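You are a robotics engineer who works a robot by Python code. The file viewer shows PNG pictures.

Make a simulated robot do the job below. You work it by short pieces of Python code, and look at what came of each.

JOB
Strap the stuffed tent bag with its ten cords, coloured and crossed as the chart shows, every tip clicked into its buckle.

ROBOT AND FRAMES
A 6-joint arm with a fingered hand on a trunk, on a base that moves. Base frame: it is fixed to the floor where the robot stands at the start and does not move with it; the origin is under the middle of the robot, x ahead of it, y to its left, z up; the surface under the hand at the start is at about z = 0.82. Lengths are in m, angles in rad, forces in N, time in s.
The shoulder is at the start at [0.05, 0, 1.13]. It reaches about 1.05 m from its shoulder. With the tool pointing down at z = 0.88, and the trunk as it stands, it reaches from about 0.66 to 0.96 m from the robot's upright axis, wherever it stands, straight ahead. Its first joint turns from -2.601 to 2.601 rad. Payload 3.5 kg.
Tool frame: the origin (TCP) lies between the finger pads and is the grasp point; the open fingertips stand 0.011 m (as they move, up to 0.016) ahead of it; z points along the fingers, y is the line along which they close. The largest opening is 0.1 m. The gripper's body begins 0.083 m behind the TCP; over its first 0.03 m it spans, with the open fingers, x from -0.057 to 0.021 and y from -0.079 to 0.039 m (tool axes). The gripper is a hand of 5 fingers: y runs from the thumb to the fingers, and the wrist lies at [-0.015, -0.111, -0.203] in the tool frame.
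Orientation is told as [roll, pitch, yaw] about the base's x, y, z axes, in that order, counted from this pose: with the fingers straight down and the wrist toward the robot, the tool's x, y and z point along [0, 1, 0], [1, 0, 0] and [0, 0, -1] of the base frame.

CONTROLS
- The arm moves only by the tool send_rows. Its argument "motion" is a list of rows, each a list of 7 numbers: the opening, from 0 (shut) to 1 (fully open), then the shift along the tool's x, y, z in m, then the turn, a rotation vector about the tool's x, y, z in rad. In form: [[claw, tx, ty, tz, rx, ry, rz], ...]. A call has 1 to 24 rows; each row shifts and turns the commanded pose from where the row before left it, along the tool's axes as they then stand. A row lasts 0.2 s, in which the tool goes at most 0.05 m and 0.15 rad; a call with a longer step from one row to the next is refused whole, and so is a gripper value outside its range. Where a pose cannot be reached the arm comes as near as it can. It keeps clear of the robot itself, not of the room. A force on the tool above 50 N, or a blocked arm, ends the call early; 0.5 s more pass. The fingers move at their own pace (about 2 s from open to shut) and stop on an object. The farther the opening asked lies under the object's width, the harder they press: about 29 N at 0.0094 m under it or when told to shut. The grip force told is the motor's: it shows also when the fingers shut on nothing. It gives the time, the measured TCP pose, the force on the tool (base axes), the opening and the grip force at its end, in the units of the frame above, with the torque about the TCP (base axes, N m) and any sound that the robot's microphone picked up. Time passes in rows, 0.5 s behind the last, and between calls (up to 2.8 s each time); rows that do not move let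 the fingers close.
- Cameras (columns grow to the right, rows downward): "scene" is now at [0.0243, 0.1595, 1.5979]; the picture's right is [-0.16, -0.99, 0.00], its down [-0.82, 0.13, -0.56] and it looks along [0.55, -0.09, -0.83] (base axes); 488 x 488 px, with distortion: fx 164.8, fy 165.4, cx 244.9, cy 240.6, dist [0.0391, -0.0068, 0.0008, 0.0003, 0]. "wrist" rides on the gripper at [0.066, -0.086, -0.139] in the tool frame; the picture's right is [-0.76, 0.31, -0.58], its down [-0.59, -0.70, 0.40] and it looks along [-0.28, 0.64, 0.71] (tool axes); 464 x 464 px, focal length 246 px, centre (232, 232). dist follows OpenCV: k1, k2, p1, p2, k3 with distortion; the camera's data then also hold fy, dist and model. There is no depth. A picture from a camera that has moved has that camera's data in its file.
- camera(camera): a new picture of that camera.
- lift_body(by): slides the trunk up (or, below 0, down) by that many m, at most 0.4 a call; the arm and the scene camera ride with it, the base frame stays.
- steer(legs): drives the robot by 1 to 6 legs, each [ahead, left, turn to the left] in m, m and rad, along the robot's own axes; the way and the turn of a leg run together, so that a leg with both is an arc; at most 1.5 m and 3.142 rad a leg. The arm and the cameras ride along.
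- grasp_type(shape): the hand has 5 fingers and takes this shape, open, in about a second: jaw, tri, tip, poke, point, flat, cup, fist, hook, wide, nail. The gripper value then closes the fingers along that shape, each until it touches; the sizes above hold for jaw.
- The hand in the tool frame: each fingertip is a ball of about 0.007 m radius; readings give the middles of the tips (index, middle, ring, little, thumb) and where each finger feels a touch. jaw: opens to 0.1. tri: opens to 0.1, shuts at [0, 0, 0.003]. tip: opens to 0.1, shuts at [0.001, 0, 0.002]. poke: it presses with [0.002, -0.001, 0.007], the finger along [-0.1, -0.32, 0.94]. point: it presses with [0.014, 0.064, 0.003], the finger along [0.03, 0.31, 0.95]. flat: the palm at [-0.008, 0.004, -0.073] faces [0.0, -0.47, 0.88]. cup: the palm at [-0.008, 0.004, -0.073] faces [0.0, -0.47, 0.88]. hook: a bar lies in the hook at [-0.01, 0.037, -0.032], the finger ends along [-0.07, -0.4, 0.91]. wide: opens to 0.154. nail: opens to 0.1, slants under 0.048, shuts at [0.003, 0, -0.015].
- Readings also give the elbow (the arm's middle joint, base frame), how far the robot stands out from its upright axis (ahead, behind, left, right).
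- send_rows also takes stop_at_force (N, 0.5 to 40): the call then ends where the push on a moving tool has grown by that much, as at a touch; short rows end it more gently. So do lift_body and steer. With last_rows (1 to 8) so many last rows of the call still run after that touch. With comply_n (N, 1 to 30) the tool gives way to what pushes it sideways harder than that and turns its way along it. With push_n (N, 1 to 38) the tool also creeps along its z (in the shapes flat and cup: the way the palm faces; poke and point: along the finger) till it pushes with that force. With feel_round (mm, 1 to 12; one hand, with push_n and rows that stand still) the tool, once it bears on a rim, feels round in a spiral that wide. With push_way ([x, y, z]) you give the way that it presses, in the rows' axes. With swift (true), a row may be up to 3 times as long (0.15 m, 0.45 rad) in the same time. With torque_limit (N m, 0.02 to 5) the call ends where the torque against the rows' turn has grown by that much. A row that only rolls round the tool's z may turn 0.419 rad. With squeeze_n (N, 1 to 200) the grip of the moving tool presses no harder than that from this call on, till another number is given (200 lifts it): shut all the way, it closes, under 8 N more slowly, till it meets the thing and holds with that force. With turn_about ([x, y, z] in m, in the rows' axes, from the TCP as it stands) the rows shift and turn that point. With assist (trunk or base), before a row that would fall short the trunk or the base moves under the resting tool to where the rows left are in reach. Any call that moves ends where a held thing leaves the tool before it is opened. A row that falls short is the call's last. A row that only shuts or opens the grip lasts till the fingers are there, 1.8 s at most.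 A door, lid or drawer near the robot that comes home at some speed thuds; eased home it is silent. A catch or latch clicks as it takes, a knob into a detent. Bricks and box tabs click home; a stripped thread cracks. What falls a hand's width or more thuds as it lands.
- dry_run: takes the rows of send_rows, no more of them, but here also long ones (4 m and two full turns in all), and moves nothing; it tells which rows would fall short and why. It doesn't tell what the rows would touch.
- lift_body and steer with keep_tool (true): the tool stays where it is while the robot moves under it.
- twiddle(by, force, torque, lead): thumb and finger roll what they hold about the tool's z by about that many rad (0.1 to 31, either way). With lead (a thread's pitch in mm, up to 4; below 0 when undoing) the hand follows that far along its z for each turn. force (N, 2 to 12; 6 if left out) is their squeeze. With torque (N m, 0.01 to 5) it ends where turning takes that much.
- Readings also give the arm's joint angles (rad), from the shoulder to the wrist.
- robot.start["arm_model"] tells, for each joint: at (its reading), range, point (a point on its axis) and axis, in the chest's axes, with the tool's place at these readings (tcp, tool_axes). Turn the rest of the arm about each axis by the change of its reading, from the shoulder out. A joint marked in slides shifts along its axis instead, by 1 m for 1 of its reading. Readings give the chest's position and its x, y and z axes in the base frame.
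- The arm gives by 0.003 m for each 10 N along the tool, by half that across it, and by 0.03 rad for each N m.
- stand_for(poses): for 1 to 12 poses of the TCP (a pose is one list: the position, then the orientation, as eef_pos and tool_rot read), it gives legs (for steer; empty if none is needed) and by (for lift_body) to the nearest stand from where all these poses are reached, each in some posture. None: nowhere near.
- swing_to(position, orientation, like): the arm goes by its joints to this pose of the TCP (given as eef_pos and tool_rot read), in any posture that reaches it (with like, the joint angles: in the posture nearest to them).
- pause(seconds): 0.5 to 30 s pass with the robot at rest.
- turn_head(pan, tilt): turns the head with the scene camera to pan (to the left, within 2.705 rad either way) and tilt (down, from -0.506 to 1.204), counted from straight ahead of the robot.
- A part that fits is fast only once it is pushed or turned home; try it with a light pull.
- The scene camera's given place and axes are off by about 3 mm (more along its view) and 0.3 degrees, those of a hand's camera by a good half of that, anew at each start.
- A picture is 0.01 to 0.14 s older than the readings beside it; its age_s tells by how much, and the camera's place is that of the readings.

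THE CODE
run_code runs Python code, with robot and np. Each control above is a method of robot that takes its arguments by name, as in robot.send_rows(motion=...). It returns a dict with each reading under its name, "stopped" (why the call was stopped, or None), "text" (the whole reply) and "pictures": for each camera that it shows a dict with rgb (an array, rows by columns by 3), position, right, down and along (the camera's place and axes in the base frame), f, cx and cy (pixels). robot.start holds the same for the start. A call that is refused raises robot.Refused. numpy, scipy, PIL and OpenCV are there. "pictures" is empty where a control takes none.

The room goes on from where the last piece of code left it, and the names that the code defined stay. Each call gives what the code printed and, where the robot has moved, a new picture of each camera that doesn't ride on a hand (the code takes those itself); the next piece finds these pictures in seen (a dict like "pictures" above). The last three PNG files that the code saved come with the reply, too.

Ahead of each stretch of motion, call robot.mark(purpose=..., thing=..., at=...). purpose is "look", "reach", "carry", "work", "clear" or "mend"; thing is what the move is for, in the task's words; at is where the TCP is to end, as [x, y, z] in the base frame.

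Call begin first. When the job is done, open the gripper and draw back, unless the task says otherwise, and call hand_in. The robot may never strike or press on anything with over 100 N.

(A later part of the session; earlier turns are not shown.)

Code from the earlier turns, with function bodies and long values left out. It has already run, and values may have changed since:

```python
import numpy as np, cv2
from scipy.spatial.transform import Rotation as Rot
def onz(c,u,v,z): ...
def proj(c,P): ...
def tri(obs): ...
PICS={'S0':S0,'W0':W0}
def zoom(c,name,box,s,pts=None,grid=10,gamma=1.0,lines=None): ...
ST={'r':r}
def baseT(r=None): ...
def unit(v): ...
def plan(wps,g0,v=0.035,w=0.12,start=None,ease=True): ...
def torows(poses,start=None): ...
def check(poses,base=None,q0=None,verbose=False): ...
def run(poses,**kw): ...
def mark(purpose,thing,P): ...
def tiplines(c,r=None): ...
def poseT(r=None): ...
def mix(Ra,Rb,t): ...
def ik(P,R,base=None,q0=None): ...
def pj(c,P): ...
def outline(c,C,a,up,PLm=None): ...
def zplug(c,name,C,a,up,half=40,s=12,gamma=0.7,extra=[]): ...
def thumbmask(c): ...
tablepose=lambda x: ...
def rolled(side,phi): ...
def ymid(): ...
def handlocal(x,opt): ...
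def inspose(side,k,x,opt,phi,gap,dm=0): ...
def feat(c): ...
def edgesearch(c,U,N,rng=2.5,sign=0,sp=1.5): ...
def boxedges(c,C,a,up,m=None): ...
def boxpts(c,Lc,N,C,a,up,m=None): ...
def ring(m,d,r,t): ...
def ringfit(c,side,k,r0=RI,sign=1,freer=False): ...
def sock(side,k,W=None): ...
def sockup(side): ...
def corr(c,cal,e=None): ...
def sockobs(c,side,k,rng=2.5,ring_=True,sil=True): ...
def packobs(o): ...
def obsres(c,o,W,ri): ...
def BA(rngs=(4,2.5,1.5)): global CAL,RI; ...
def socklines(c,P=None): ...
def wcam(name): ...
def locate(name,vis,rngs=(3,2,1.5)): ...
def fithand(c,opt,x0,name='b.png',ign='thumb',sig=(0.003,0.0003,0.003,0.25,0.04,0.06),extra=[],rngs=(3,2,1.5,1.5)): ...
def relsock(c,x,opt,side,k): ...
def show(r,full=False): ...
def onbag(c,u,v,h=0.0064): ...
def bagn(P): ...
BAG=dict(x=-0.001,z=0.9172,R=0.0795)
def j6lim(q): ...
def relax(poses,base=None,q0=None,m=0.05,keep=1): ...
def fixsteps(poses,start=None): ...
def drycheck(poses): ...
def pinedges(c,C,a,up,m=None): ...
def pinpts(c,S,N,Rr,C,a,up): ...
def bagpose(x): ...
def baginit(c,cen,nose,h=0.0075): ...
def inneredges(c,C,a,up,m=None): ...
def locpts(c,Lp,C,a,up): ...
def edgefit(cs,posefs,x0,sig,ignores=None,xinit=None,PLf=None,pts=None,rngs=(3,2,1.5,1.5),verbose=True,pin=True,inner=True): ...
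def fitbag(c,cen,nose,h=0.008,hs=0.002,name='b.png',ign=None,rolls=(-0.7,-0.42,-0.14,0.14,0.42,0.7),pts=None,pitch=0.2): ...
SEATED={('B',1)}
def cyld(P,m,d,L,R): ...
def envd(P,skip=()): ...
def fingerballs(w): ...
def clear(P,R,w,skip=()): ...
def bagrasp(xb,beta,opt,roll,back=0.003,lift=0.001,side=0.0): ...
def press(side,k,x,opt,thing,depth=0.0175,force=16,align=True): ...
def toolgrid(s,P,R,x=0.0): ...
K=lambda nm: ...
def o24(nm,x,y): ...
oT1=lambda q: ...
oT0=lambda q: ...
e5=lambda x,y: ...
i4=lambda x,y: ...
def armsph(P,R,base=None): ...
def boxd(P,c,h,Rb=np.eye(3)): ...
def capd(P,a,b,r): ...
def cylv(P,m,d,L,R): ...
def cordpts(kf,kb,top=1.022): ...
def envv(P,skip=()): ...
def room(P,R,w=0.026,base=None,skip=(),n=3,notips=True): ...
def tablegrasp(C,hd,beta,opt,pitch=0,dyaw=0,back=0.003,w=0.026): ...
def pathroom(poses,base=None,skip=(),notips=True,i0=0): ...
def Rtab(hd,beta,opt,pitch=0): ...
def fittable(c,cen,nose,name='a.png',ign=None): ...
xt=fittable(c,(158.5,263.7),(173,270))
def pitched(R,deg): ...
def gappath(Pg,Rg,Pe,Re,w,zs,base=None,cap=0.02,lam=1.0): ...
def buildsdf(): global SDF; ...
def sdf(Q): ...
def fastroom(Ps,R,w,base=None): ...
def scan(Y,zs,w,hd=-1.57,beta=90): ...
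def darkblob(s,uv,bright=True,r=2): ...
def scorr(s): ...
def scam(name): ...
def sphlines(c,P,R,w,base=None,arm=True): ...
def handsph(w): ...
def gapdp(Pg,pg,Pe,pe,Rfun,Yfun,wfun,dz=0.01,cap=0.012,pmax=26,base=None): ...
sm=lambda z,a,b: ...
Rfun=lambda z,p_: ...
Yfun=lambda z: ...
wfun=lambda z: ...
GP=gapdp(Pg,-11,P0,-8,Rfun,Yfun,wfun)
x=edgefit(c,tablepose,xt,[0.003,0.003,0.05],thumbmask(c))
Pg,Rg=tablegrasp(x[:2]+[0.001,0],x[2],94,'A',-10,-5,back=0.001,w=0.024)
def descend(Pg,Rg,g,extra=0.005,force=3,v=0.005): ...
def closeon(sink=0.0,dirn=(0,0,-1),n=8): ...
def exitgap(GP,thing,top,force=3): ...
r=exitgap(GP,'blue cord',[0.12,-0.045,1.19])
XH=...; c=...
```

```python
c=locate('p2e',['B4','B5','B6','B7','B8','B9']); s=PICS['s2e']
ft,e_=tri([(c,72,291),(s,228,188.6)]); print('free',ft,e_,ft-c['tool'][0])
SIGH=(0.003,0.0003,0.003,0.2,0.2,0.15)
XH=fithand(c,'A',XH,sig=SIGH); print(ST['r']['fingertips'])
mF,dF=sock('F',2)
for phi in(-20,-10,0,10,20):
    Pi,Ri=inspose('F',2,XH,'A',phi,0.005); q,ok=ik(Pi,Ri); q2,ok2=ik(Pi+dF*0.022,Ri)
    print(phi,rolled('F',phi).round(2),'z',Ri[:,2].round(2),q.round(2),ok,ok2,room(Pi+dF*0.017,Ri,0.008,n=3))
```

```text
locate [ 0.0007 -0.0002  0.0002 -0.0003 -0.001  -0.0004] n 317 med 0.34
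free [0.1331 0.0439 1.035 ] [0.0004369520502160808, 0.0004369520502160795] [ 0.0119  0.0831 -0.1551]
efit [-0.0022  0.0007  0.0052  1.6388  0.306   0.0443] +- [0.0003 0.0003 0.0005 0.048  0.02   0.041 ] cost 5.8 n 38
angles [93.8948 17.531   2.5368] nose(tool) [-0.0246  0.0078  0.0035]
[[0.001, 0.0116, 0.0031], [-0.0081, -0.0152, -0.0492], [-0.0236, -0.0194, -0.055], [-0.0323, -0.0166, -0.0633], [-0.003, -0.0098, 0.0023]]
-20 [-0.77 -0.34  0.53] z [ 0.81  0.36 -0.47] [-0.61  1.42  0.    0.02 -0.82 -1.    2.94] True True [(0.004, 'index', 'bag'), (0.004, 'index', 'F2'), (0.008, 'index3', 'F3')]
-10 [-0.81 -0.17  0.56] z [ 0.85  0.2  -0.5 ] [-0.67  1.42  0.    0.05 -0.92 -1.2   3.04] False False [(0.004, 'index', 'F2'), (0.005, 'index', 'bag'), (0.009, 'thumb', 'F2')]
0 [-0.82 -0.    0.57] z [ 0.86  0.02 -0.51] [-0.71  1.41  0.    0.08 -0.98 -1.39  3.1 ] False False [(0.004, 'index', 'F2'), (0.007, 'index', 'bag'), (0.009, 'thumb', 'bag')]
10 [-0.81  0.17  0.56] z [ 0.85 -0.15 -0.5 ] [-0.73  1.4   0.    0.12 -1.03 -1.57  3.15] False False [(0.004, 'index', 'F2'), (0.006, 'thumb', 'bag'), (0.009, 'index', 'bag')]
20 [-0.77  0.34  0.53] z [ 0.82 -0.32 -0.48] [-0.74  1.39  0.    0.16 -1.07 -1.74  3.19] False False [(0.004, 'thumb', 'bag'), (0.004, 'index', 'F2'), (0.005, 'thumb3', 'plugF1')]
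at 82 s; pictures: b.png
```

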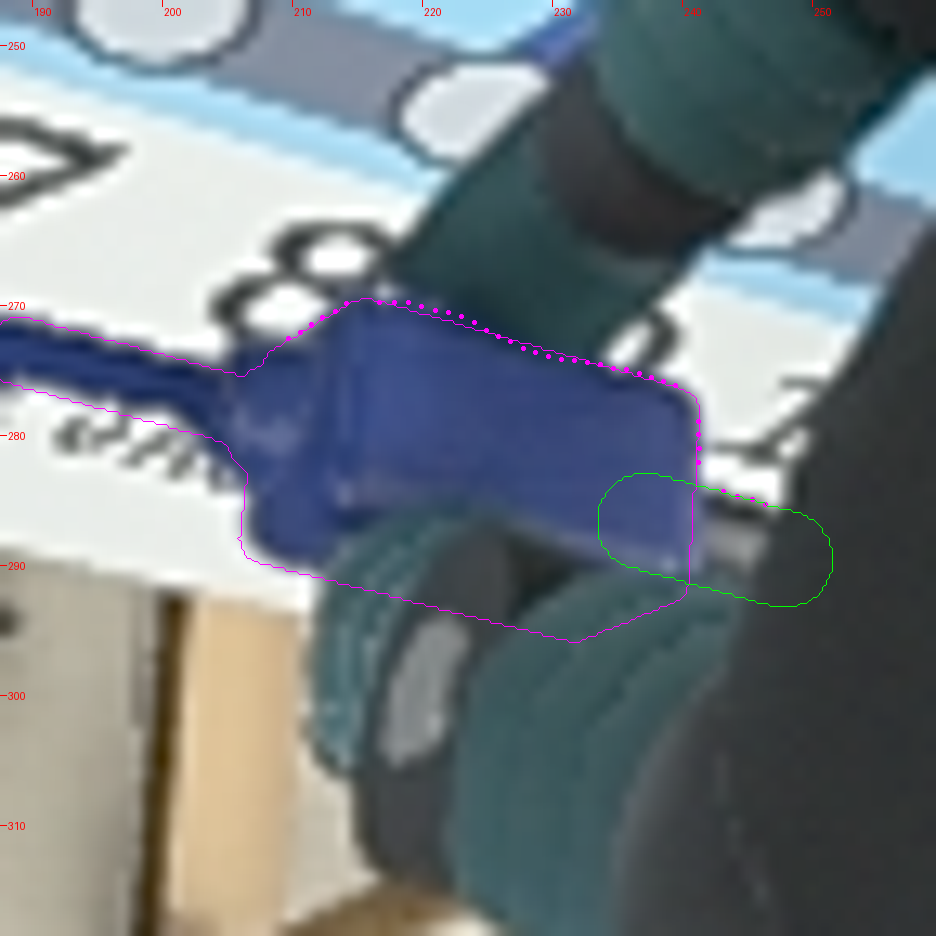

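```python
for phi in(-22,-12):
  Pi,Ri=inspose('F',2,XH,'A',phi,0.005)
  for bz in(1.21,1.10,1.0):
    for bx,by in((-0.70,-0.10),(-0.70,-0.2),(-0.76,-0.1)):
        q,ok=ik(Pi+dF*0.02,Ri,base=(bx,by,0.011,bz)); 
        Pb,Rb=inspose('B',3,[0,0.002,0.006,np.radians(45),0,0],'A',15,0); qb,okb=ik(Pb,Rb,base=(bx,by,0.011,bz))
        print(phi,bz,bx,by,q.round(2),ok,'| back',qb[[3,5,6]].round(2),okb)
```

```text
-22 1.21 -0.7 -0.1 [-0.61  1.38  0.    0.   -0.82 -0.94  2.96] True | back [ 0.26 -1.47 -1.28] True
-22 1.21 -0.7 -0.2 [-0.77  1.4   0.    0.07 -0.85 -1.07  3.05] False | back [ 0.28 -1.38 -1.18] True
-22 1.21 -0.76 -0.1 [-0.55  1.4   0.    0.05 -0.79 -0.91  2.88] True | back [ 0.32 -1.48 -1.28] True
-22 1.1 -0.7 -0.1 [-0.62  1.61  0.   -0.   -0.73 -1.11  2.77] False | back [ 0.26 -1.58 -1.17] False
-22 1.1 -0.7 -0.2 [-0.77  1.6   0.    0.06 -0.78 -1.21  2.89] True | back [ 0.28 -1.48 -1.08] True
-22 1.1 -0.76 -0.1 [-0.55  1.6   0.    0.05 -0.7  -1.06  2.72] True | back [ 0.32 -1.58 -1.18] False
-22 1.0 -0.7 -0.1 [-0.62  1.81  0.    0.01 -0.67 -1.27  2.63] True | back [ 0.28 -1.67 -1.07] False
-22 1.0 -0.7 -0.2 [-0.77  1.78  0.    0.07 -0.74 -1.34  2.76] True | back [ 0.29 -1.57 -0.99] True
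-22 1.0 -0.76 -0.1 [-0.55  1.79  0.    0.06 -0.64 -1.21  2.59] True | back [ 0.34 -1.66 -1.09] False
-12 1.21 -0.7 -0.1 [-0.67  1.38  0.    0.03 -0.91 -1.15  3.06] False | back [ 0.26 -1.47 -1.28] True
-12 1.21 -0.7 -0.2 [-0.81  1.4   0.    0.1  -0.91 -1.27  3.13] False | back [ 0.28 -1.38 -1.18] True
-12 1.21 -0.76 -0.1 [-0.61  1.4   0.    0.08 -0.9  -1.11  3.  ] True | back [ 0.32 -1.48 -1.28] True
-12 1.1 -0.7 -0.1 [-0.67  1.6   0.    0.03 -0.85 -1.29  2.88] True | back [ 0.26 -1.58 -1.17] False
-12 1.1 -0.7 -0.2 [-0.81  1.59  0.    0.09 -0.88 -1.39  2.98] True | back [ 0.28 -1.48 -1.08] True
-12 1.1 -0.76 -0.1 [-0.61  1.6   0.    0.07 -0.84 -1.23  2.84] True | back [ 0.32 -1.58 -1.18] False
-12 1.0 -0.7 -0.1 [-0.67  1.79  0.    0.04 -0.82 -1.42  2.74] True | back [ 0.28 -1.67 -1.07] False
-12 1.0 -0.7 -0.2 [-0.81  1.77  0.    0.1  -0.86 -1.5   2.84] True | back [ 0.29 -1.57 -0.99] True
-12 1.0 -0.76 -0.1 [-0.61  1.77  0.    0.08 -0.8  -1.36  2.7 ] True | back [ 0.34 -1.66 -1.09] False
at 82 s; pictures: none, as the robot has not moved
```

```python
def plugR(x,opt,a,up):
    C,al,ul=handlocal(x,opt); a=unit(a); up=unit(np.asarray(up)-a*np.dot(up,a))
    return np.stack([a,up,np.cross(a,up)],1)@np.stack([al,ul,np.cross(al,ul)],1).T
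aL=np.array([-np.cos(0.45),np.sin(0.45),-0.15]); RL=plugR(XH,'A',aL,[0,0,1]); PLd=np.array([-0.085,0.045,1.182])
P0,Rc=poseT()
poses=fixsteps(relax(plan([([0.03,-0.01,1.2],mix(Rc,RL,0.45),0),(PLd,RL,0)],0,v=0.025,w=0.11))); pathroom(poses)
Pi,Ri=inspose('F',2,XH,'A',-15,0.005); b=baseT(); B2=(b[0],b[1],b[2],1.10)
p2=plan([([-0.072,0.105,1.10],mix(RL,Ri,0.45),0),(Pi-dF*0.018,Ri,0),(Pi,Ri,0),(Pi+dF*0.022,Ri,0)],0,v=0.018,start=(PLd,RL))
Q,bad=check(poses); Q2,bad2=check(p2,base=B2,q0=Q[-1],verbose=True)
if not bad2 and drycheck(poses):
    mark('carry','blue cord',PLd)
    run(poses); show(robot.lift_body(by=-0.11,keep_tool=True))
    c=wcam('p2f'); s=scam('s2f')
    XH=fithand(c,'A',XH,sig=SIGH)
    zoom(c,'a.png',(0,0,464,464),2.4,grid=20,gamma=0.8); zoom(s,'c.png',(165,100,305,250),7,gamma=0.8)
```

```text
room [((0.076, 'index3', 'chart'), 0), ((0.089, 'index3', 'chart'), 1), ((0.101, 'index3', 'chart'), 2)]
rows 24 bad [21, 22, 23] slide 0.063 0.208 J6 -2.25 -1.27 J5 -0.69 -0.33 J7 0.55 2.57
[[-0.4067  1.9864  0.      0.2131 -0.5542 -2.3356  2.4785]
 [-0.4324  1.9745  0.      0.198  -0.5554 -2.2586  2.4999]
 [-0.4574  1.9601  0.      0.1825 -0.56   -2.1795  2.5203]
 [-0.4815  1.9431  0.      0.1669 -0.5676 -2.0982  2.5405]
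 [-0.5047  1.9231  0.      0.1512 -0.5781 -2.0146  2.5609]
 [-0.5268  1.9     0.      0.1356 -0.5914 -1.9285  2.5821]
 [-0.55    1.8728  0.      0.1179 -0.6112 -1.8276  2.6054]
 [-0.5737  1.84    0.      0.1013 -0.6361 -1.7202  2.6334]
 [-0.5954  1.802   0.      0.0858 -0.6661 -1.6095  2.6657]
 [-0.6133  1.7592  0.      0.0705 -0.702  -1.4953  2.7016]
 [-0.6252  1.7122  0.      0.0543 -0.7445 -1.3769  2.7416]
 [-0.6292  1.6607  0.      0.0361 -0.7952 -1.2533  2.7867]
 [-0.6411  1.6333  0.      0.0269 -0.8054 -1.2427  2.8161]
 [-0.6509  1.6107  0.      0.0199 -0.8139 -1.2342  2.8405]
 [-0.6565  1.5977  0.      0.0161 -0.8188 -1.2294  2.8546]]
rows 15 bad [0, 1, 2, 3, 4] slide 0.016 0.213 J6 -2.34 -1.23 J5 -0.82 -0.55 J7 2.48 2.85
at 82 s; pictures: none, as the robot has not moved
```

```python
def Rland(pitch,yaw,phi):
    a=np.array([-np.cos(np.radians(pitch))*np.cos(np.radians(yaw)),np.cos(np.radians(pitch))*np.sin(np.radians(yaw)),-np.sin(np.radians(pitch))])
    up=unit(np.array([0,0,1.])-a*a[2]); up=Rot.from_rotvec(a*np.radians(phi)).apply(up); return plugR(XH,'A',a,up)
B2=(b[0],b[1],b[2],1.11)
for pt,yw,ph in((35,10,-15),(35,0,-15),(42,10,-15)):
    RL=Rland(pt,yw,ph); PLd=np.array([-0.105,0.005+0.1*np.sin(np.radians(yw)),1.145])
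    poses=fixsteps(relax(plan([([0.02,-0.015,1.2],mix(Rc,RL,0.45),0),(PLd,RL,0)],0,v=0.025,w=0.12)))
    p2=plan([([-0.085,0.095,1.085],mix(RL,Ri,0.45),0),(Pi-dF*0.018,Ri,0),(Pi,Ri,0),(Pi+dF*0.022,Ri,0)],0,v=0.018,start=(PLd,RL))
    Q,bad=check(poses); Q2,bad2=check(p2,base=B2,q0=Q[-1])
    if not bad and not bad2: break
print(pt,yw,ph)
if not bad2 and drycheck(poses):
    mark('carry','blue cord',PLd)
    run(poses); show(robot.lift_body(by=-0.10,keep_tool=True))
    c=wcam('p2f'); s=scam('s2f')
    XH=fithand(c,'A',XH,sig=SIGH)
    zoom(c,'a.png',(0,0,464,464),2.4,grid=20,gamma=0.8); zoom(s,'c.png',(165,100,305,250),7,gamma=0.8)
```

```text
rows 16 bad [] slide 0.007 0.203 J6 -1.61 -1.27 J5 -0.54 -0.31 J7 0.55 2.5
rows 15 bad [] slide 0.016 0.039 J6 -1.75 -1.22 J5 -0.82 -0.56 J7 2.42 2.87
35 10 -15
rows 16 bad [] slide 0.007 0.203 J6 -1.61 -1.27 J5 -0.54 -0.31 J7 0.55 2.5
every row is in reach
  >> touch: [[0.0011, 0.0072, 0.0033], -, -, -, [0.0009, -0.006, 0.0015]]
t 86.2 P [-0.1037  0.0218  1.1452] z [ 0.64  0.17 -0.75] y [-0.24 -0.88 -0.41] F(T) [ 0.1 -0.7  0.3] w 0.0059 gf 28.7 q [-0.39, 1.83, 0.0, 0.01, -0.53, -1.61, 2.48]
  >> touch: [[0.0011, 0.0077, 0.0032], -, -, -, [0.0012, -0.0067, 0.002]]
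t 88.5 P [-0.1041  0.0201  1.1466] z [ 0.64  0.17 -0.75] y [-0.24 -0.88 -0.41] F(T) [ 0.2  0.5 -0.3] w 0.0059 gf 29.0 q [-0.39, 2.01, 0.0, 0.05, -0.55, -1.77, 2.38]
p2f camTCP [-0.1033  0.0211  1.1462] minus reading [ 0.0008  0.001  -0.0004] [-0.0028 -0.0007  0.0007]
efit [-0.0005  0.0005  0.0057  1.5191  0.1132  0.0182] +- [0.0002 0.0003 0.0005 0.0478 0.0289 0.0515] cost 7.9 n 38
angles [87.0397  6.4834  1.0434] nose(tool) [-0.0238  0.0032  0.0069]
at 89 s; pictures: scene, b.png, a.png, c.png
```

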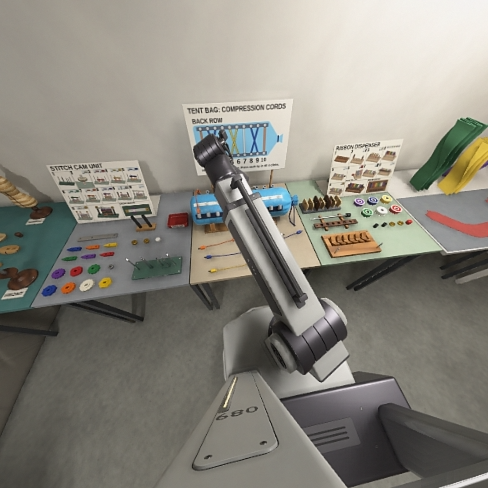

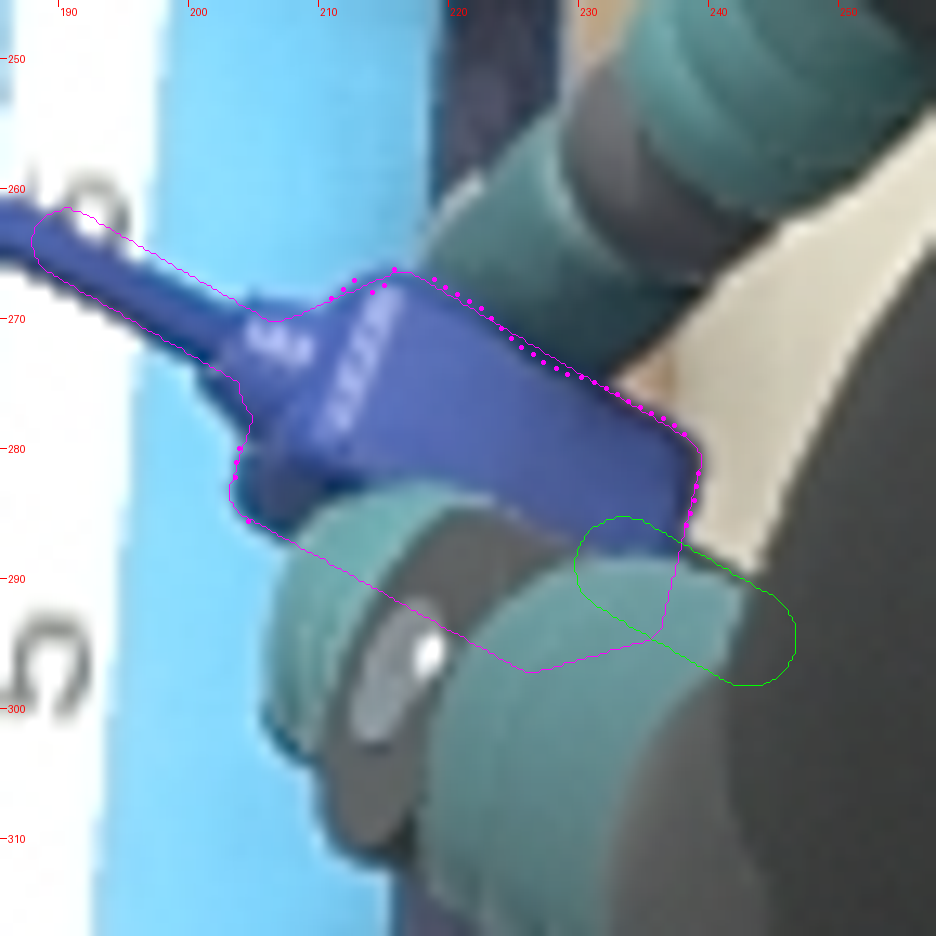

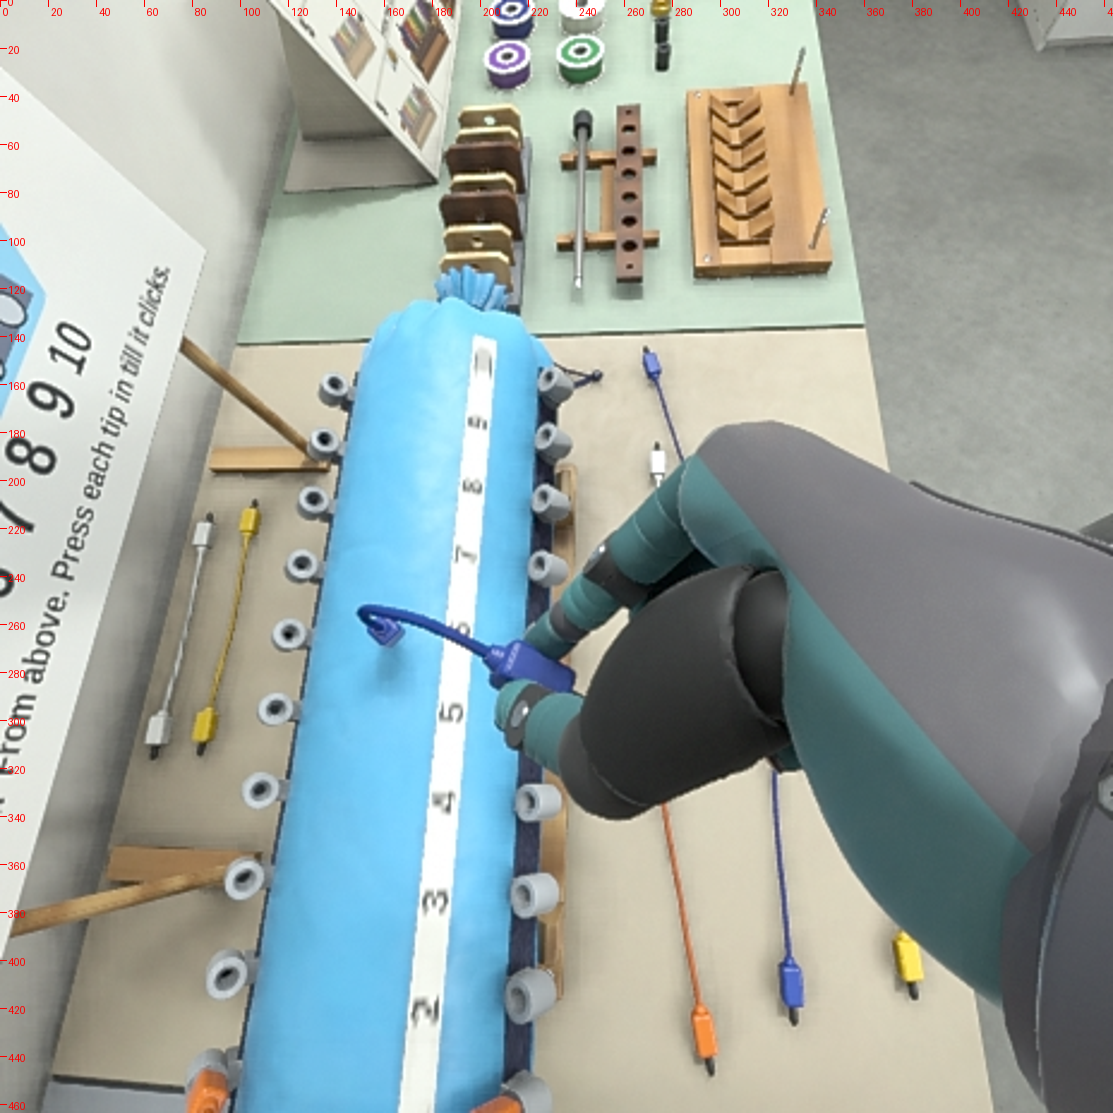

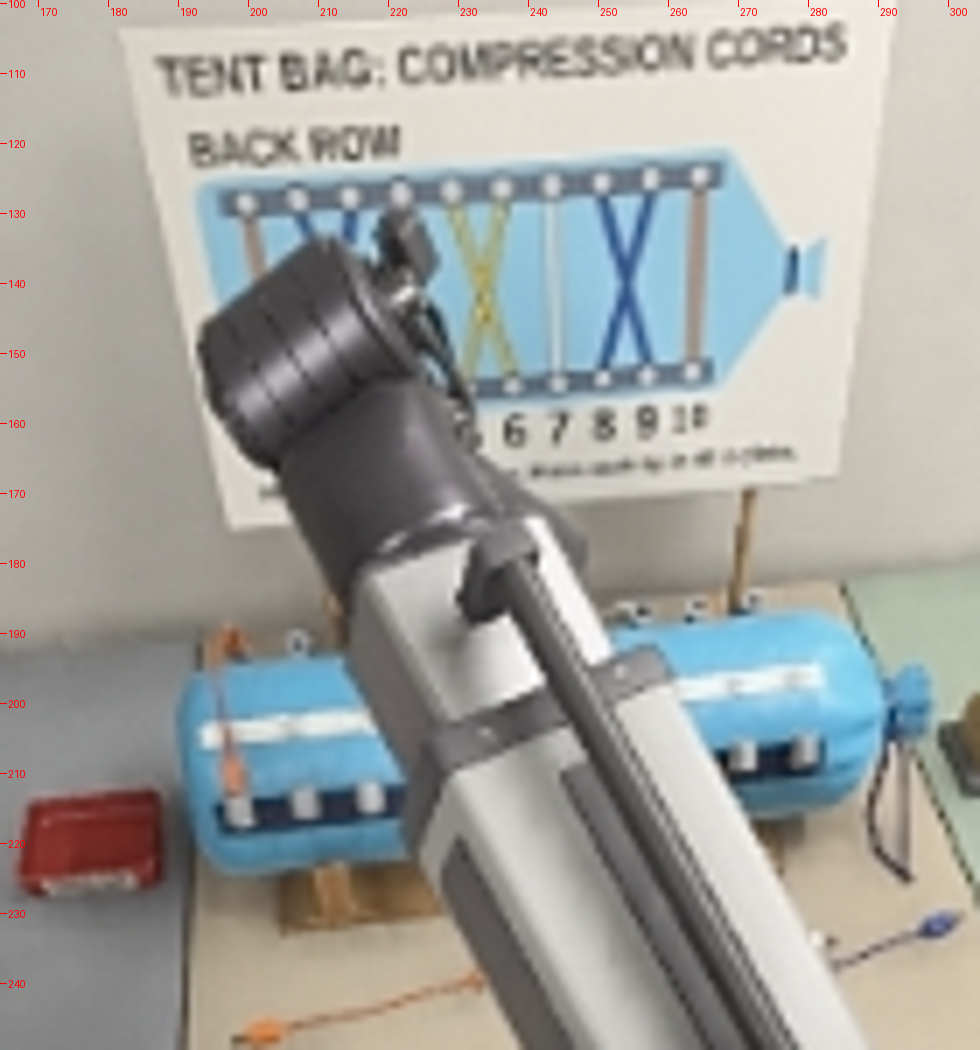

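```python
c=locate('p2f',['B2','B3','B4','B5','B6','B7','B8','F2','F3','F4','F7','F8','F9'])
print('hanging tip at z=1.03',onz(c,161,263,1.03),'z=1.02',onz(c,161,263,1.02))
for n,(cen,nose) in dict(yR=((104,217),(106,208)),wR=((85,223),(87,214)),bA=((271.5,152),(269,144.5)),oL=((293.5,430),(297,447)),bL=((330,409),(331,427))).items(): print(n,fittable(c,cen,nose,None))
_tm=thumbmask
def handmask(c):
    m=_tm(c).copy(); P,R=c['tool']; ix=np.array(c['r']['fingertips'][0]); uv,z=pj(c,P+R@(ix+[0,-0.006,0]))
    mm=np.zeros(m.shape,np.uint8); cv2.circle(mm,tuple(int(round(t)) for t in uv[0]),5,1,-1); return m|(mm>0)
XH=fithand(c,'A',XH,sig=SIGH,ign=handmask(c),name=None)
XP=np.array([XH[0],XH[1],0.0055,np.radians(91),np.radians(4),0])
Pi,Ri=inspose('F',2,XP,'A',-15,0.006); P0,Rc=poseT()
poses=fixsteps(relax(plan([(P0+[0.002,0.008,-0.025],mix(Rc,Ri,0.1),0),([-0.085,0.095,1.07],mix(Rc,Ri,0.5),0),(Pi-dF*0.016,Ri,0),(Pi,Ri,0)],0,v=0.016))); pathroom(poses)
if drycheck(poses):
    mark('carry','blue cord',Pi); run(poses)
    c=wcam('p2g'); s=scam('s2g')
    zoom(c,'a.png',(0,0,464,464),2.4,grid=20,gamma=0.8,lines=socklines(c)); zoom(s,'c.png',(165,140,305,250),7,gamma=0.8)
    XH=fithand(c,'A',XP,sig=SIGH,ign=handmask(c),extra=socklines(c)); relsock(c,XH,'A','F',2)
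```

```text
locate [-0.0002  0.     -0.0001  0.001  -0.0006 -0.0004] n 504 med 0.23
hanging tip at z=1.03 [-0.009  -0.0137  1.03  ] z=1.02 [-0.0051 -0.0157  1.02  ]
efit [ 0.2199 -0.1574 -1.6192] +- [0.0004 0.0006 0.0411] cost 5.4 n 24
yR [ 0.2199 -0.1574 -1.6192]
efit [ 0.2625 -0.1442 -1.5721] +- [0.0004 0.0007 0.0424] cost 3.0 n 19
wR [ 0.2625 -0.1442 -1.5721]
efit [-0.162  -0.3245 -1.2972] +- [0.0003 0.0008 0.0494] cost 2.3 n 21
bA [-0.162  -0.3245 -1.2972]
efit [-0.1888  0.219   1.732 ] +- [0.0002 0.0004 0.0155] cost 3.2 n 41
oL [-0.1888  0.219   1.732 ]
efit [-0.2497  0.1868  1.5538] +- [0.0002 0.0003 0.0161] cost 9.2 n 47
bL [-0.2497  0.1868  1.5538]
efit [-0.0004  0.0005  0.0056  1.5113  0.1122  0.0023] +- [0.0002 0.0003 0.0005 0.0452 0.0277 0.052 ] cost 3.8 n 31
angles [86.5913  6.4261  0.1305] nose(tool) [-0.0237  0.0031  0.0069]
room [((0.009, 'index', 'bag'), 14), ((0.011, 'index', 'bag'), 13), ((0.017, 'index', 'bag'), 12)]
rows 15 bad [] slide 0.02 0.04 J6 -1.75 -1.22 J5 -0.94 -0.56 J7 2.4 2.69
every row is in reach
  >> touch: [[0.0014, 0.008, 0.0034], -, -, -, [0.0007, -0.0054, 0.0025]]
t 92.1 P [-0.0651  0.1593  0.9984] z [ 0.81  0.26 -0.53] y [ 0.18 -0.96 -0.2 ] F(T) [-0.2 -0.5 -0.3] w 0.006 gf 29.2 q [-0.65, 1.58, 0.0, 0.03, -0.94, -1.21, 2.69]
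p2g camTCP [-0.0662  0.1596  0.9984] minus reading [-0.001   0.0003  0.    ] [-0.001  -0.0019 -0.0012]
efit [-0.001   0.0013  0.007   1.6394  0.0434 -0.0394] +- [0.0003 0.0003 0.0005 0.057  0.0364 0.0836] cost 3.7 n 29
angles [93.9333  2.4889 -2.2601] nose(tool) [-0.0245  0.0023  0.0054]
nose: depth -0.0050 radial -0.0004 lateral(Y) 0.0001; axis err radial 2.7 lateral 0.8 deg
at 92 s; pictures: scene, a.png, c.png, b.png
```

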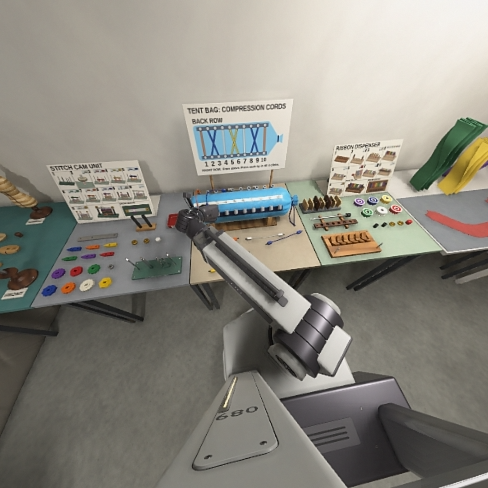

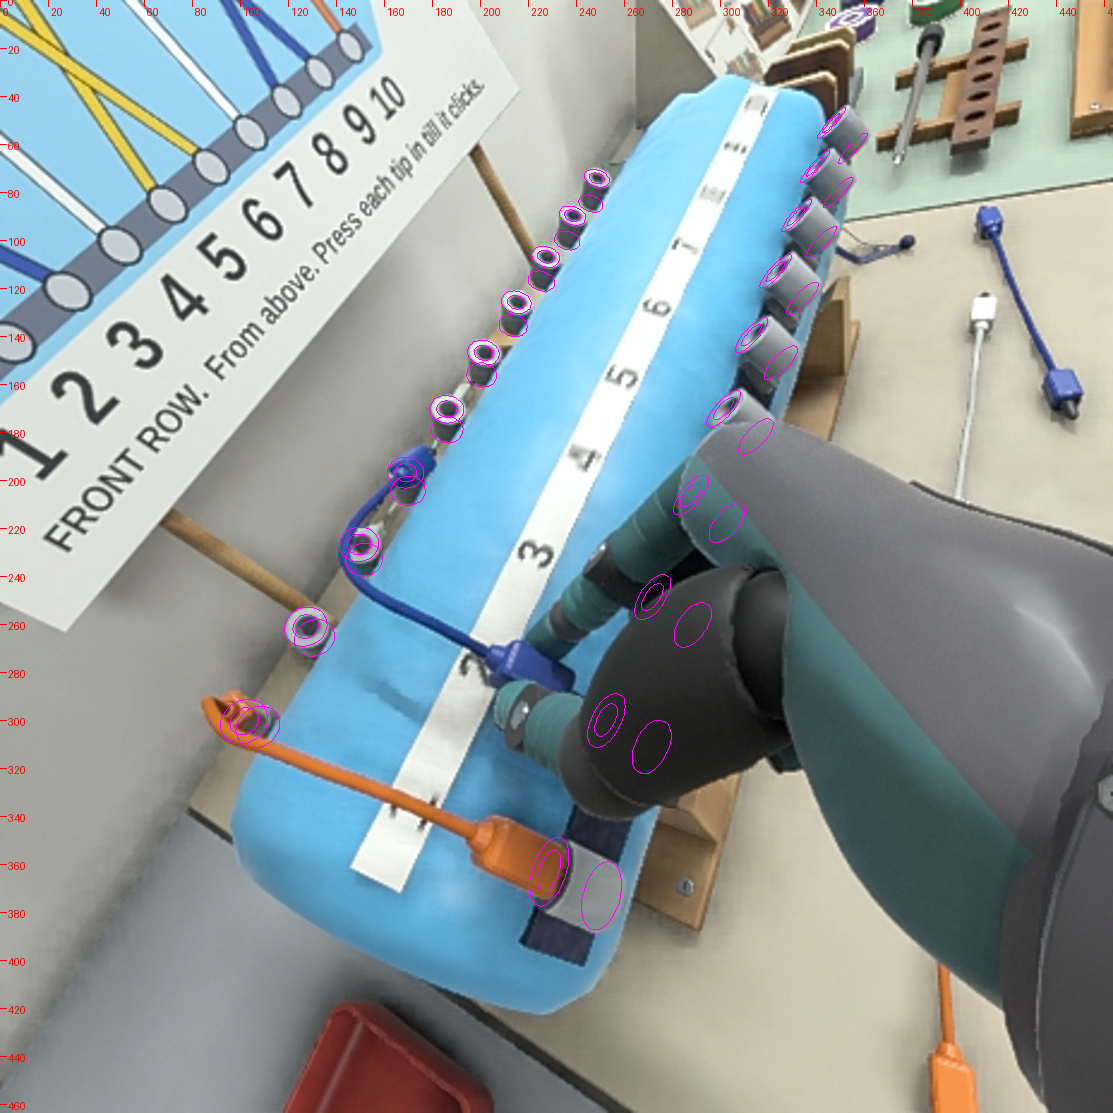

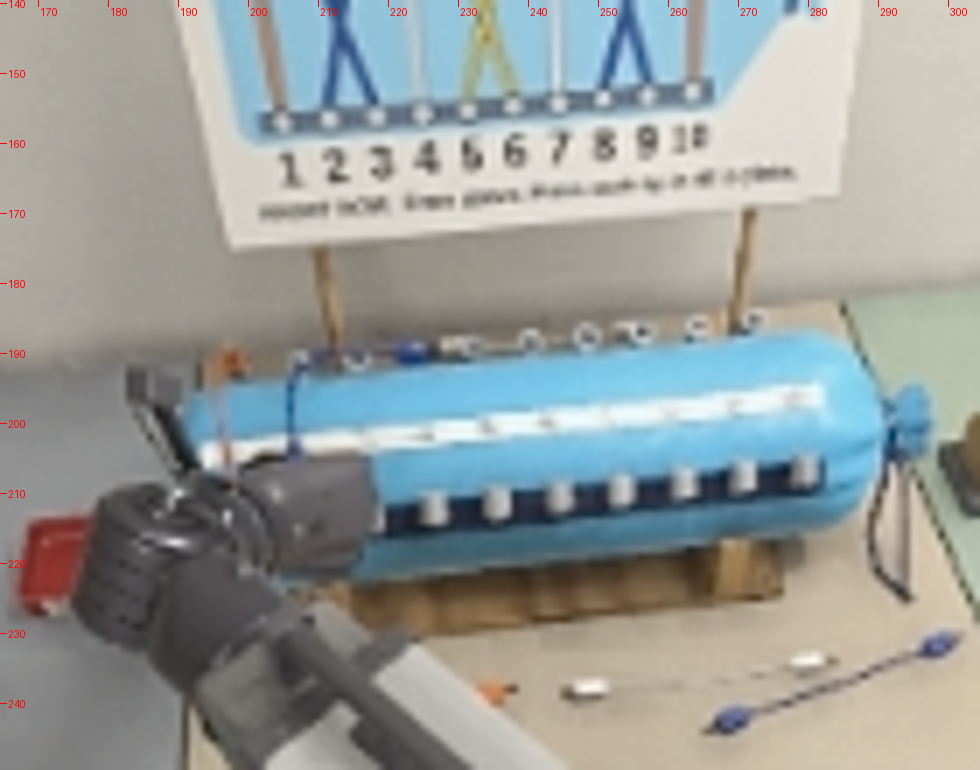

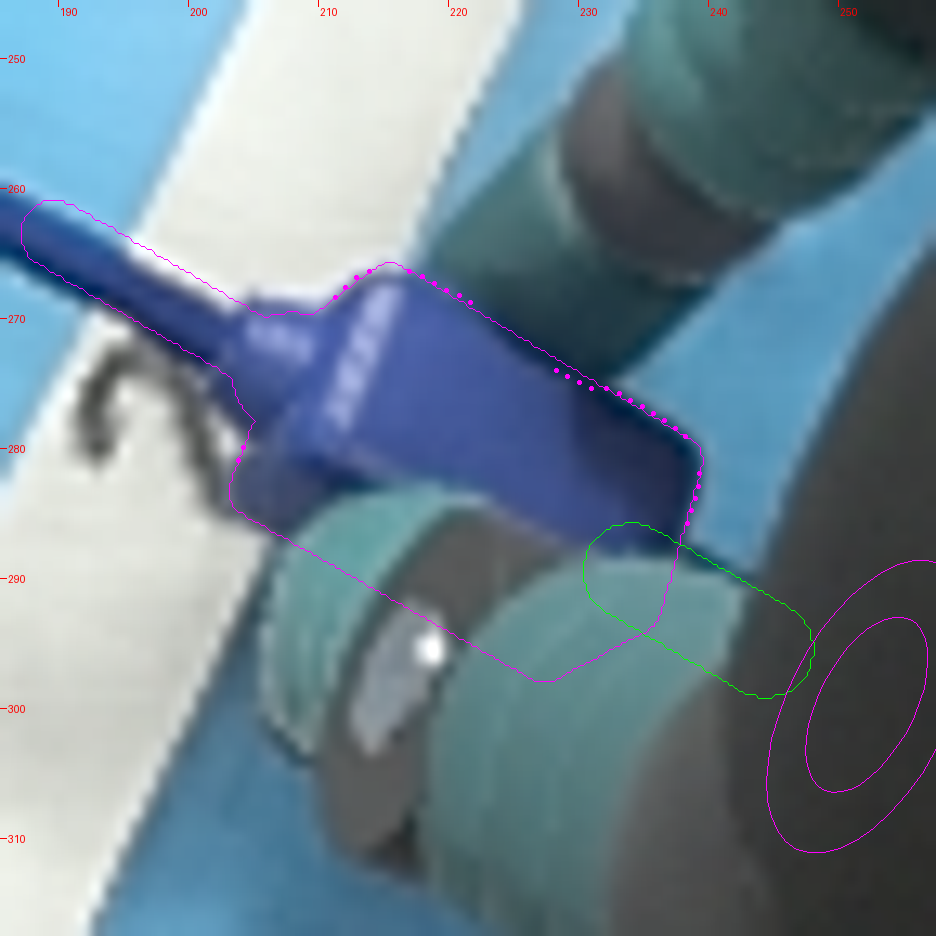

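```python
c=locate('p2g',['F6','F7','F8','F9','B2','B5','B6','B7','B8'])
XH=fithand(c,'A',XP,sig=(0.003,0.0003,0.003,0.06,0.06,0.1),ign=handmask(c),name=None); relsock(c,XH,'A','F',2)
_run=run
def run(poses,start=None,**kw):
    rows=torows(poses,start)
    for i in range(0,len(rows),24):
        r=robot.send_rows(motion=rows[i:i+24],**kw); ST['r']=r
        if r['stopped']: break
    ST['g']=poses[-1][2]; ST['cmd']=None if r['stopped'] else poses[-1][:2]
    return show(r)
r=press('F',2,XH,'A','blue cord tip into front buckle 2',align=False)
c=wcam('p2h'); c=locate('p2h',['F6','F7','F8','F9','B2','B6','B7','B8']); s=scam('s2h')
x=fithand(c,'A',XH,sig=(0.003,0.0003,0.003,0.06,0.06,0.1),ign=handmask(c),extra=socklines(c)); relsock(c,x,'A','F',2)
zoom(c,'a.png',(100,140,240,280),8,gamma=0.8,lines=socklines(c)); zoom(s,'c.png',(185,170,255,220),14,gamma=0.8)
```

```text
locate [ 0.001  -0.     -0.0004  0.0003 -0.0008  0.0012] n 327 med 0.27
efit [-0.001   0.0013  0.007   1.6256  0.0481 -0.0251] +- [0.0002 0.0003 0.0005 0.0386 0.0253 0.0686] cost 4.3 n 29
angles [93.1377  2.7533 -1.4385] nose(tool) [-0.0244  0.0024  0.0057]
nose: depth -0.0054 radial -0.0018 lateral(Y) 0.0002; axis err radial 1.8 lateral 0.7 deg
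rows 11 bad [] slide 0.013 0.022 J6 -1.22 -1.21 J5 -0.96 -0.95 J7 2.7 2.74
  >> touch: [[0.0022, 0.0085, 0.0027], -, -, -, [0.0017, -0.0067, 0.0029]]
  >> heard: snap
t 94.6 P [-0.0779  0.1595  0.9821] z [ 0.81  0.26 -0.53] y [ 0.18 -0.96 -0.2 ] F(T) [ 8.4 -1.5  9.6] w 0.006 gf 28.9 q [-0.67, 1.55, 0.0, 0.02, -0.96, -1.21, 2.73]
p2h camTCP [-0.0783  0.16    0.9822] minus reading [-0.0003  0.0005  0.0001] [-0.0009 -0.0021 -0.0029]
locate [ 0.0005 -0.0007  0.0009 -0.0007 -0.0014 -0.0001] n 264 med 0.25
efit [-0.0015  0.0009  0.007   1.5886 -0.0178 -0.005 ] +- [0.0004 0.0003 0.0005 0.0401 0.0287 0.0953] cost 7.1 n 23
angles [91.0189 -1.0173 -0.2877] nose(tool) [-0.025   0.0005  0.0065]
nose: depth 0.0144 radial -0.0004 lateral(Y) 0.0017; axis err radial 0.7 lateral 4.8 deg
at 95 s; pictures: scene, b.png, a.png, c.png
```

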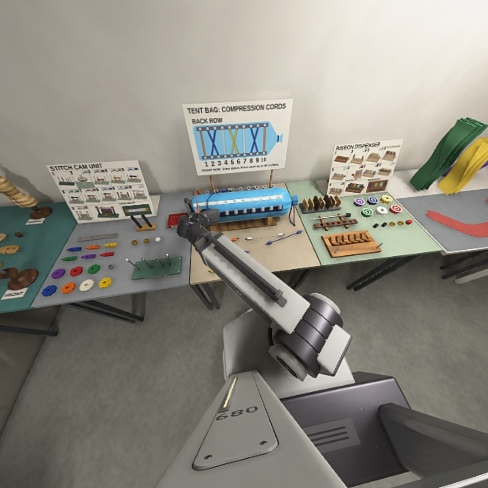

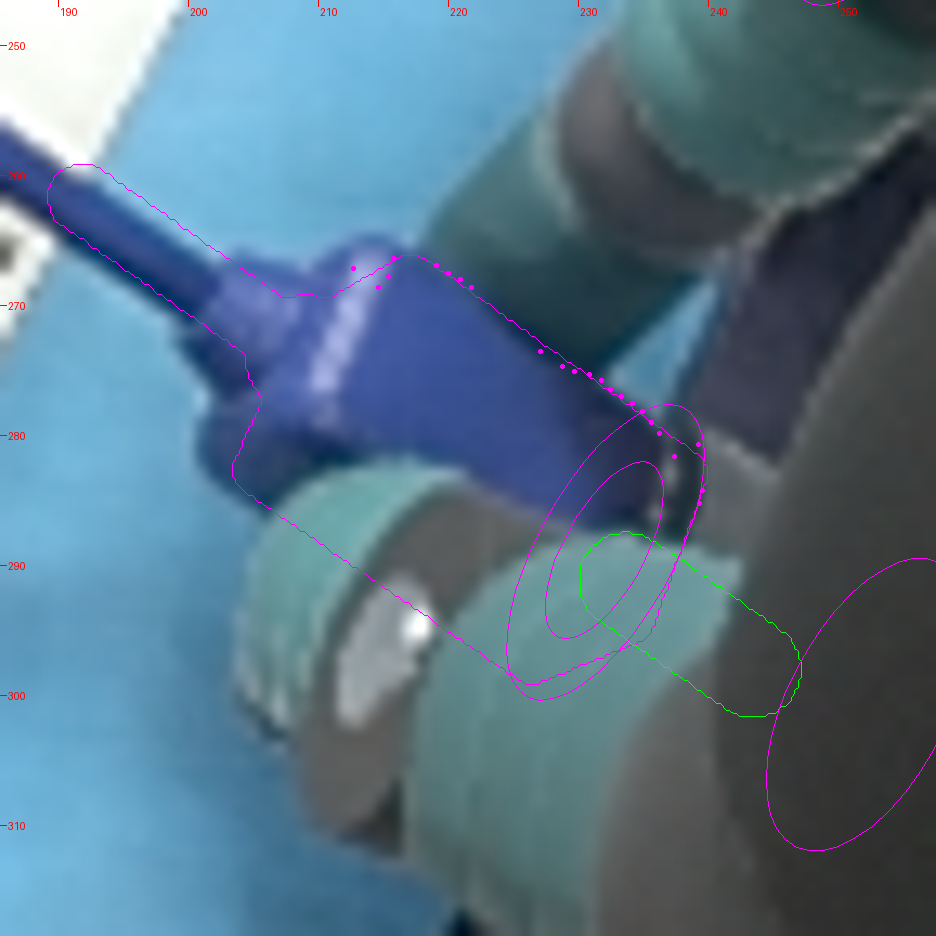

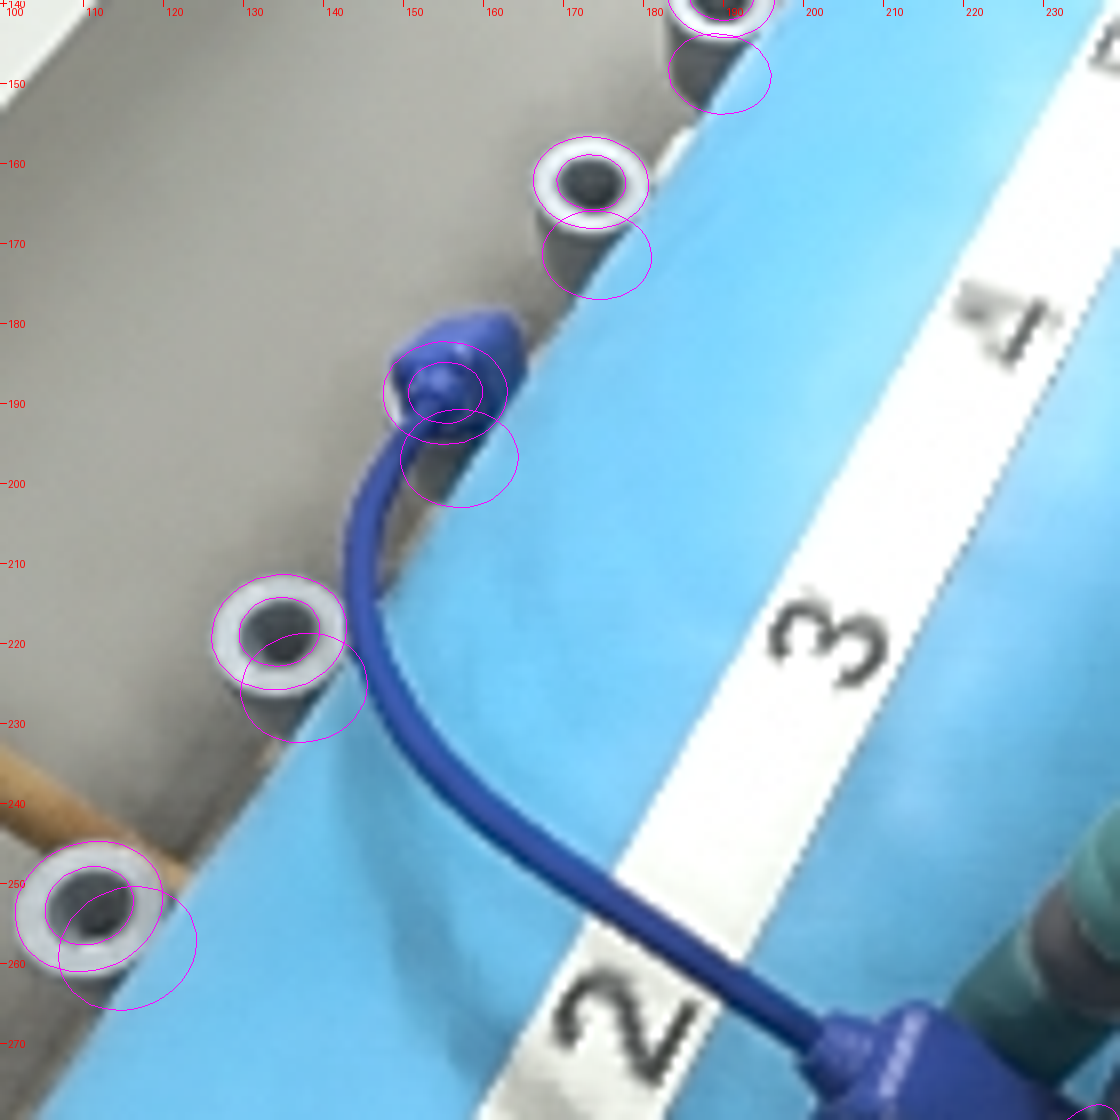

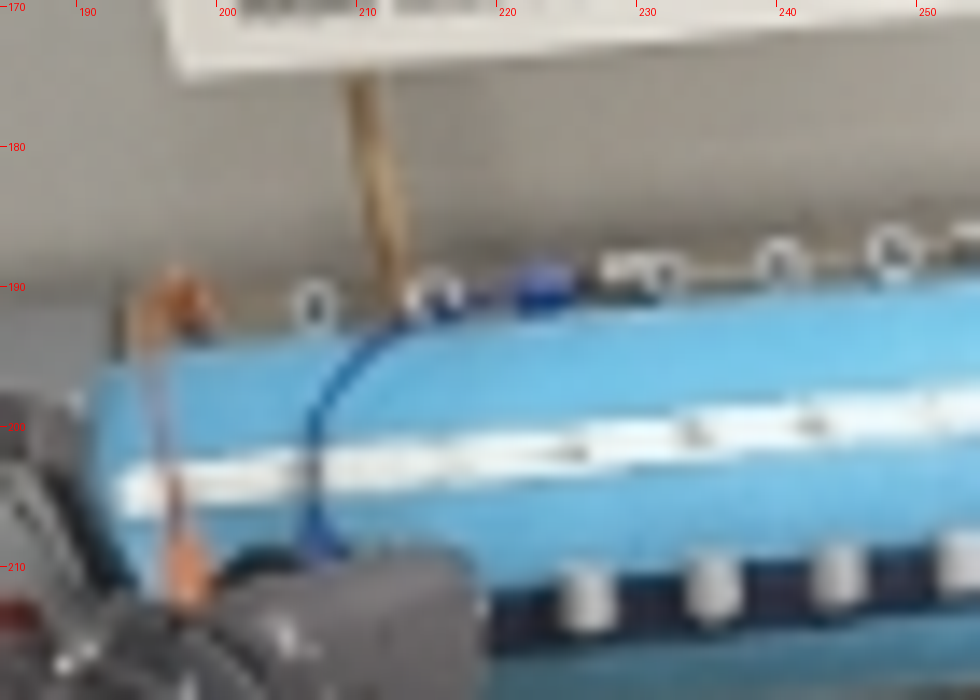

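```python
SEATED.add(('F',2))
c=PICS['p2h'];s=PICS['s2h']
Cf,e_=tri([(c,157,186),(s,223.3,190.3)]); print(Cf,e_)
def tobag(C,a):
    n=bagn(C); th=np.arctan2(n[0],n[2]); t=np.array([np.cos(th),0,-np.sin(th)]); a=unit(a)
    return np.array([th,C[1],np.hypot(C[0]-BAG['x'],C[2]-BAG['z'])-BAG['R'],np.arctan2(a[1],a@t),np.arcsin(a@n),0])
def fitfree(cs,x0,sig,name='b.png',igs=None,rolls=(-0.7,-0.42,-0.14,0.14,0.42,0.7),pts=None,hds=(0,),half=36,rngs=(3,2,1.5,1.5)):
    cs=cs if isinstance(cs,list) else [cs]; best=[]; igs=igs or [thumbmask(c) for c in cs]
    for ro in rolls:
      for dh in hds:
        xi=np.array(x0,float); xi[5]=ro; xi[3]+=dh
        x=edgefit(cs,[bagpose]*len(cs),x0,sig,igs,xinit=xi,verbose=False,pts=pts,rngs=rngs); x[5]=(x[5]+np.pi/4)%(np.pi/2)-np.pi/4; best.append((ST['cost']-0.4*sum(len(e) for e in ST['E']),x))
    best.sort(key=lambda t:t[0])
    for sc,x in best[:4]: print('  ',round(sc,1),x[1:3],np.degrees(x[[0,3,4,5]]).round(1))
    x=edgefit(cs,[bagpose]*len(cs),x0,sig,igs,xinit=best[0][1],rngs=(1.5,),pts=pts)
    C,a,up=bagpose(x); print('C',C,'a',a,'up',up,'deg',np.degrees(x[[0,3,4,5]]).round(1),'h',x[2].round(4))
    c=cs[-1]; uv,_=pj(c,C);u,v=np.round(uv[0]).astype(int)
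    if name: zoom(c,name,(u-half,v-half,u+half,v+half),int(960/2/half),pts=ST['E'][-1],lines=outline(c,C,a,up),gamma=0.7)
    return x
x0=tobag(Cf,[0.4,-0.85,-0.35]); print(x0)
def scenepts(s,cen,sg=0.4): return lambda x:(proj(s,bagpose(x)[0])[0]-cen)/sg
xb=fitfree(c,x0,[0.1,0.005,0.005,0.3,0.3,1.5],pts=scenepts(s,(223.3,190.3)),hds=(-0.2,0,0.2),half=24)
```

```text
[0.0643 0.0714 0.98  ] [0.00046855047315168865, 0.0004685504731519818]
[ 0.8054  0.0714  0.0111 -1.0137  0.0459  0.    ]
   -8.2 [0.0697 0.0111] [ 48.5 -49.2   7.1 -37. ]
   -8.2 [0.0695 0.0113] [ 48.7 -49.8   8.1 -38.8]
   -8.2 [0.0697 0.0111] [ 48.5 -49.2   7.1 -37.1]
   -8.1 [0.0696 0.0112] [ 48.6 -49.    7.2 -36.5]
efit [ 0.8442  0.0698  0.0112 -0.8429  0.1505 -0.7139] +- [0.0348 0.0015 0.0009 0.0312 0.0291 0.0673] cost 4.8 n 31
C [0.0668 0.0698 0.9775] a [ 0.549  -0.7381 -0.3921] up [0.8332 0.5202 0.1874] deg [ 48.4 -48.3   8.6 -40.9] h 0.0112
at 95 s; pictures: b.png
```

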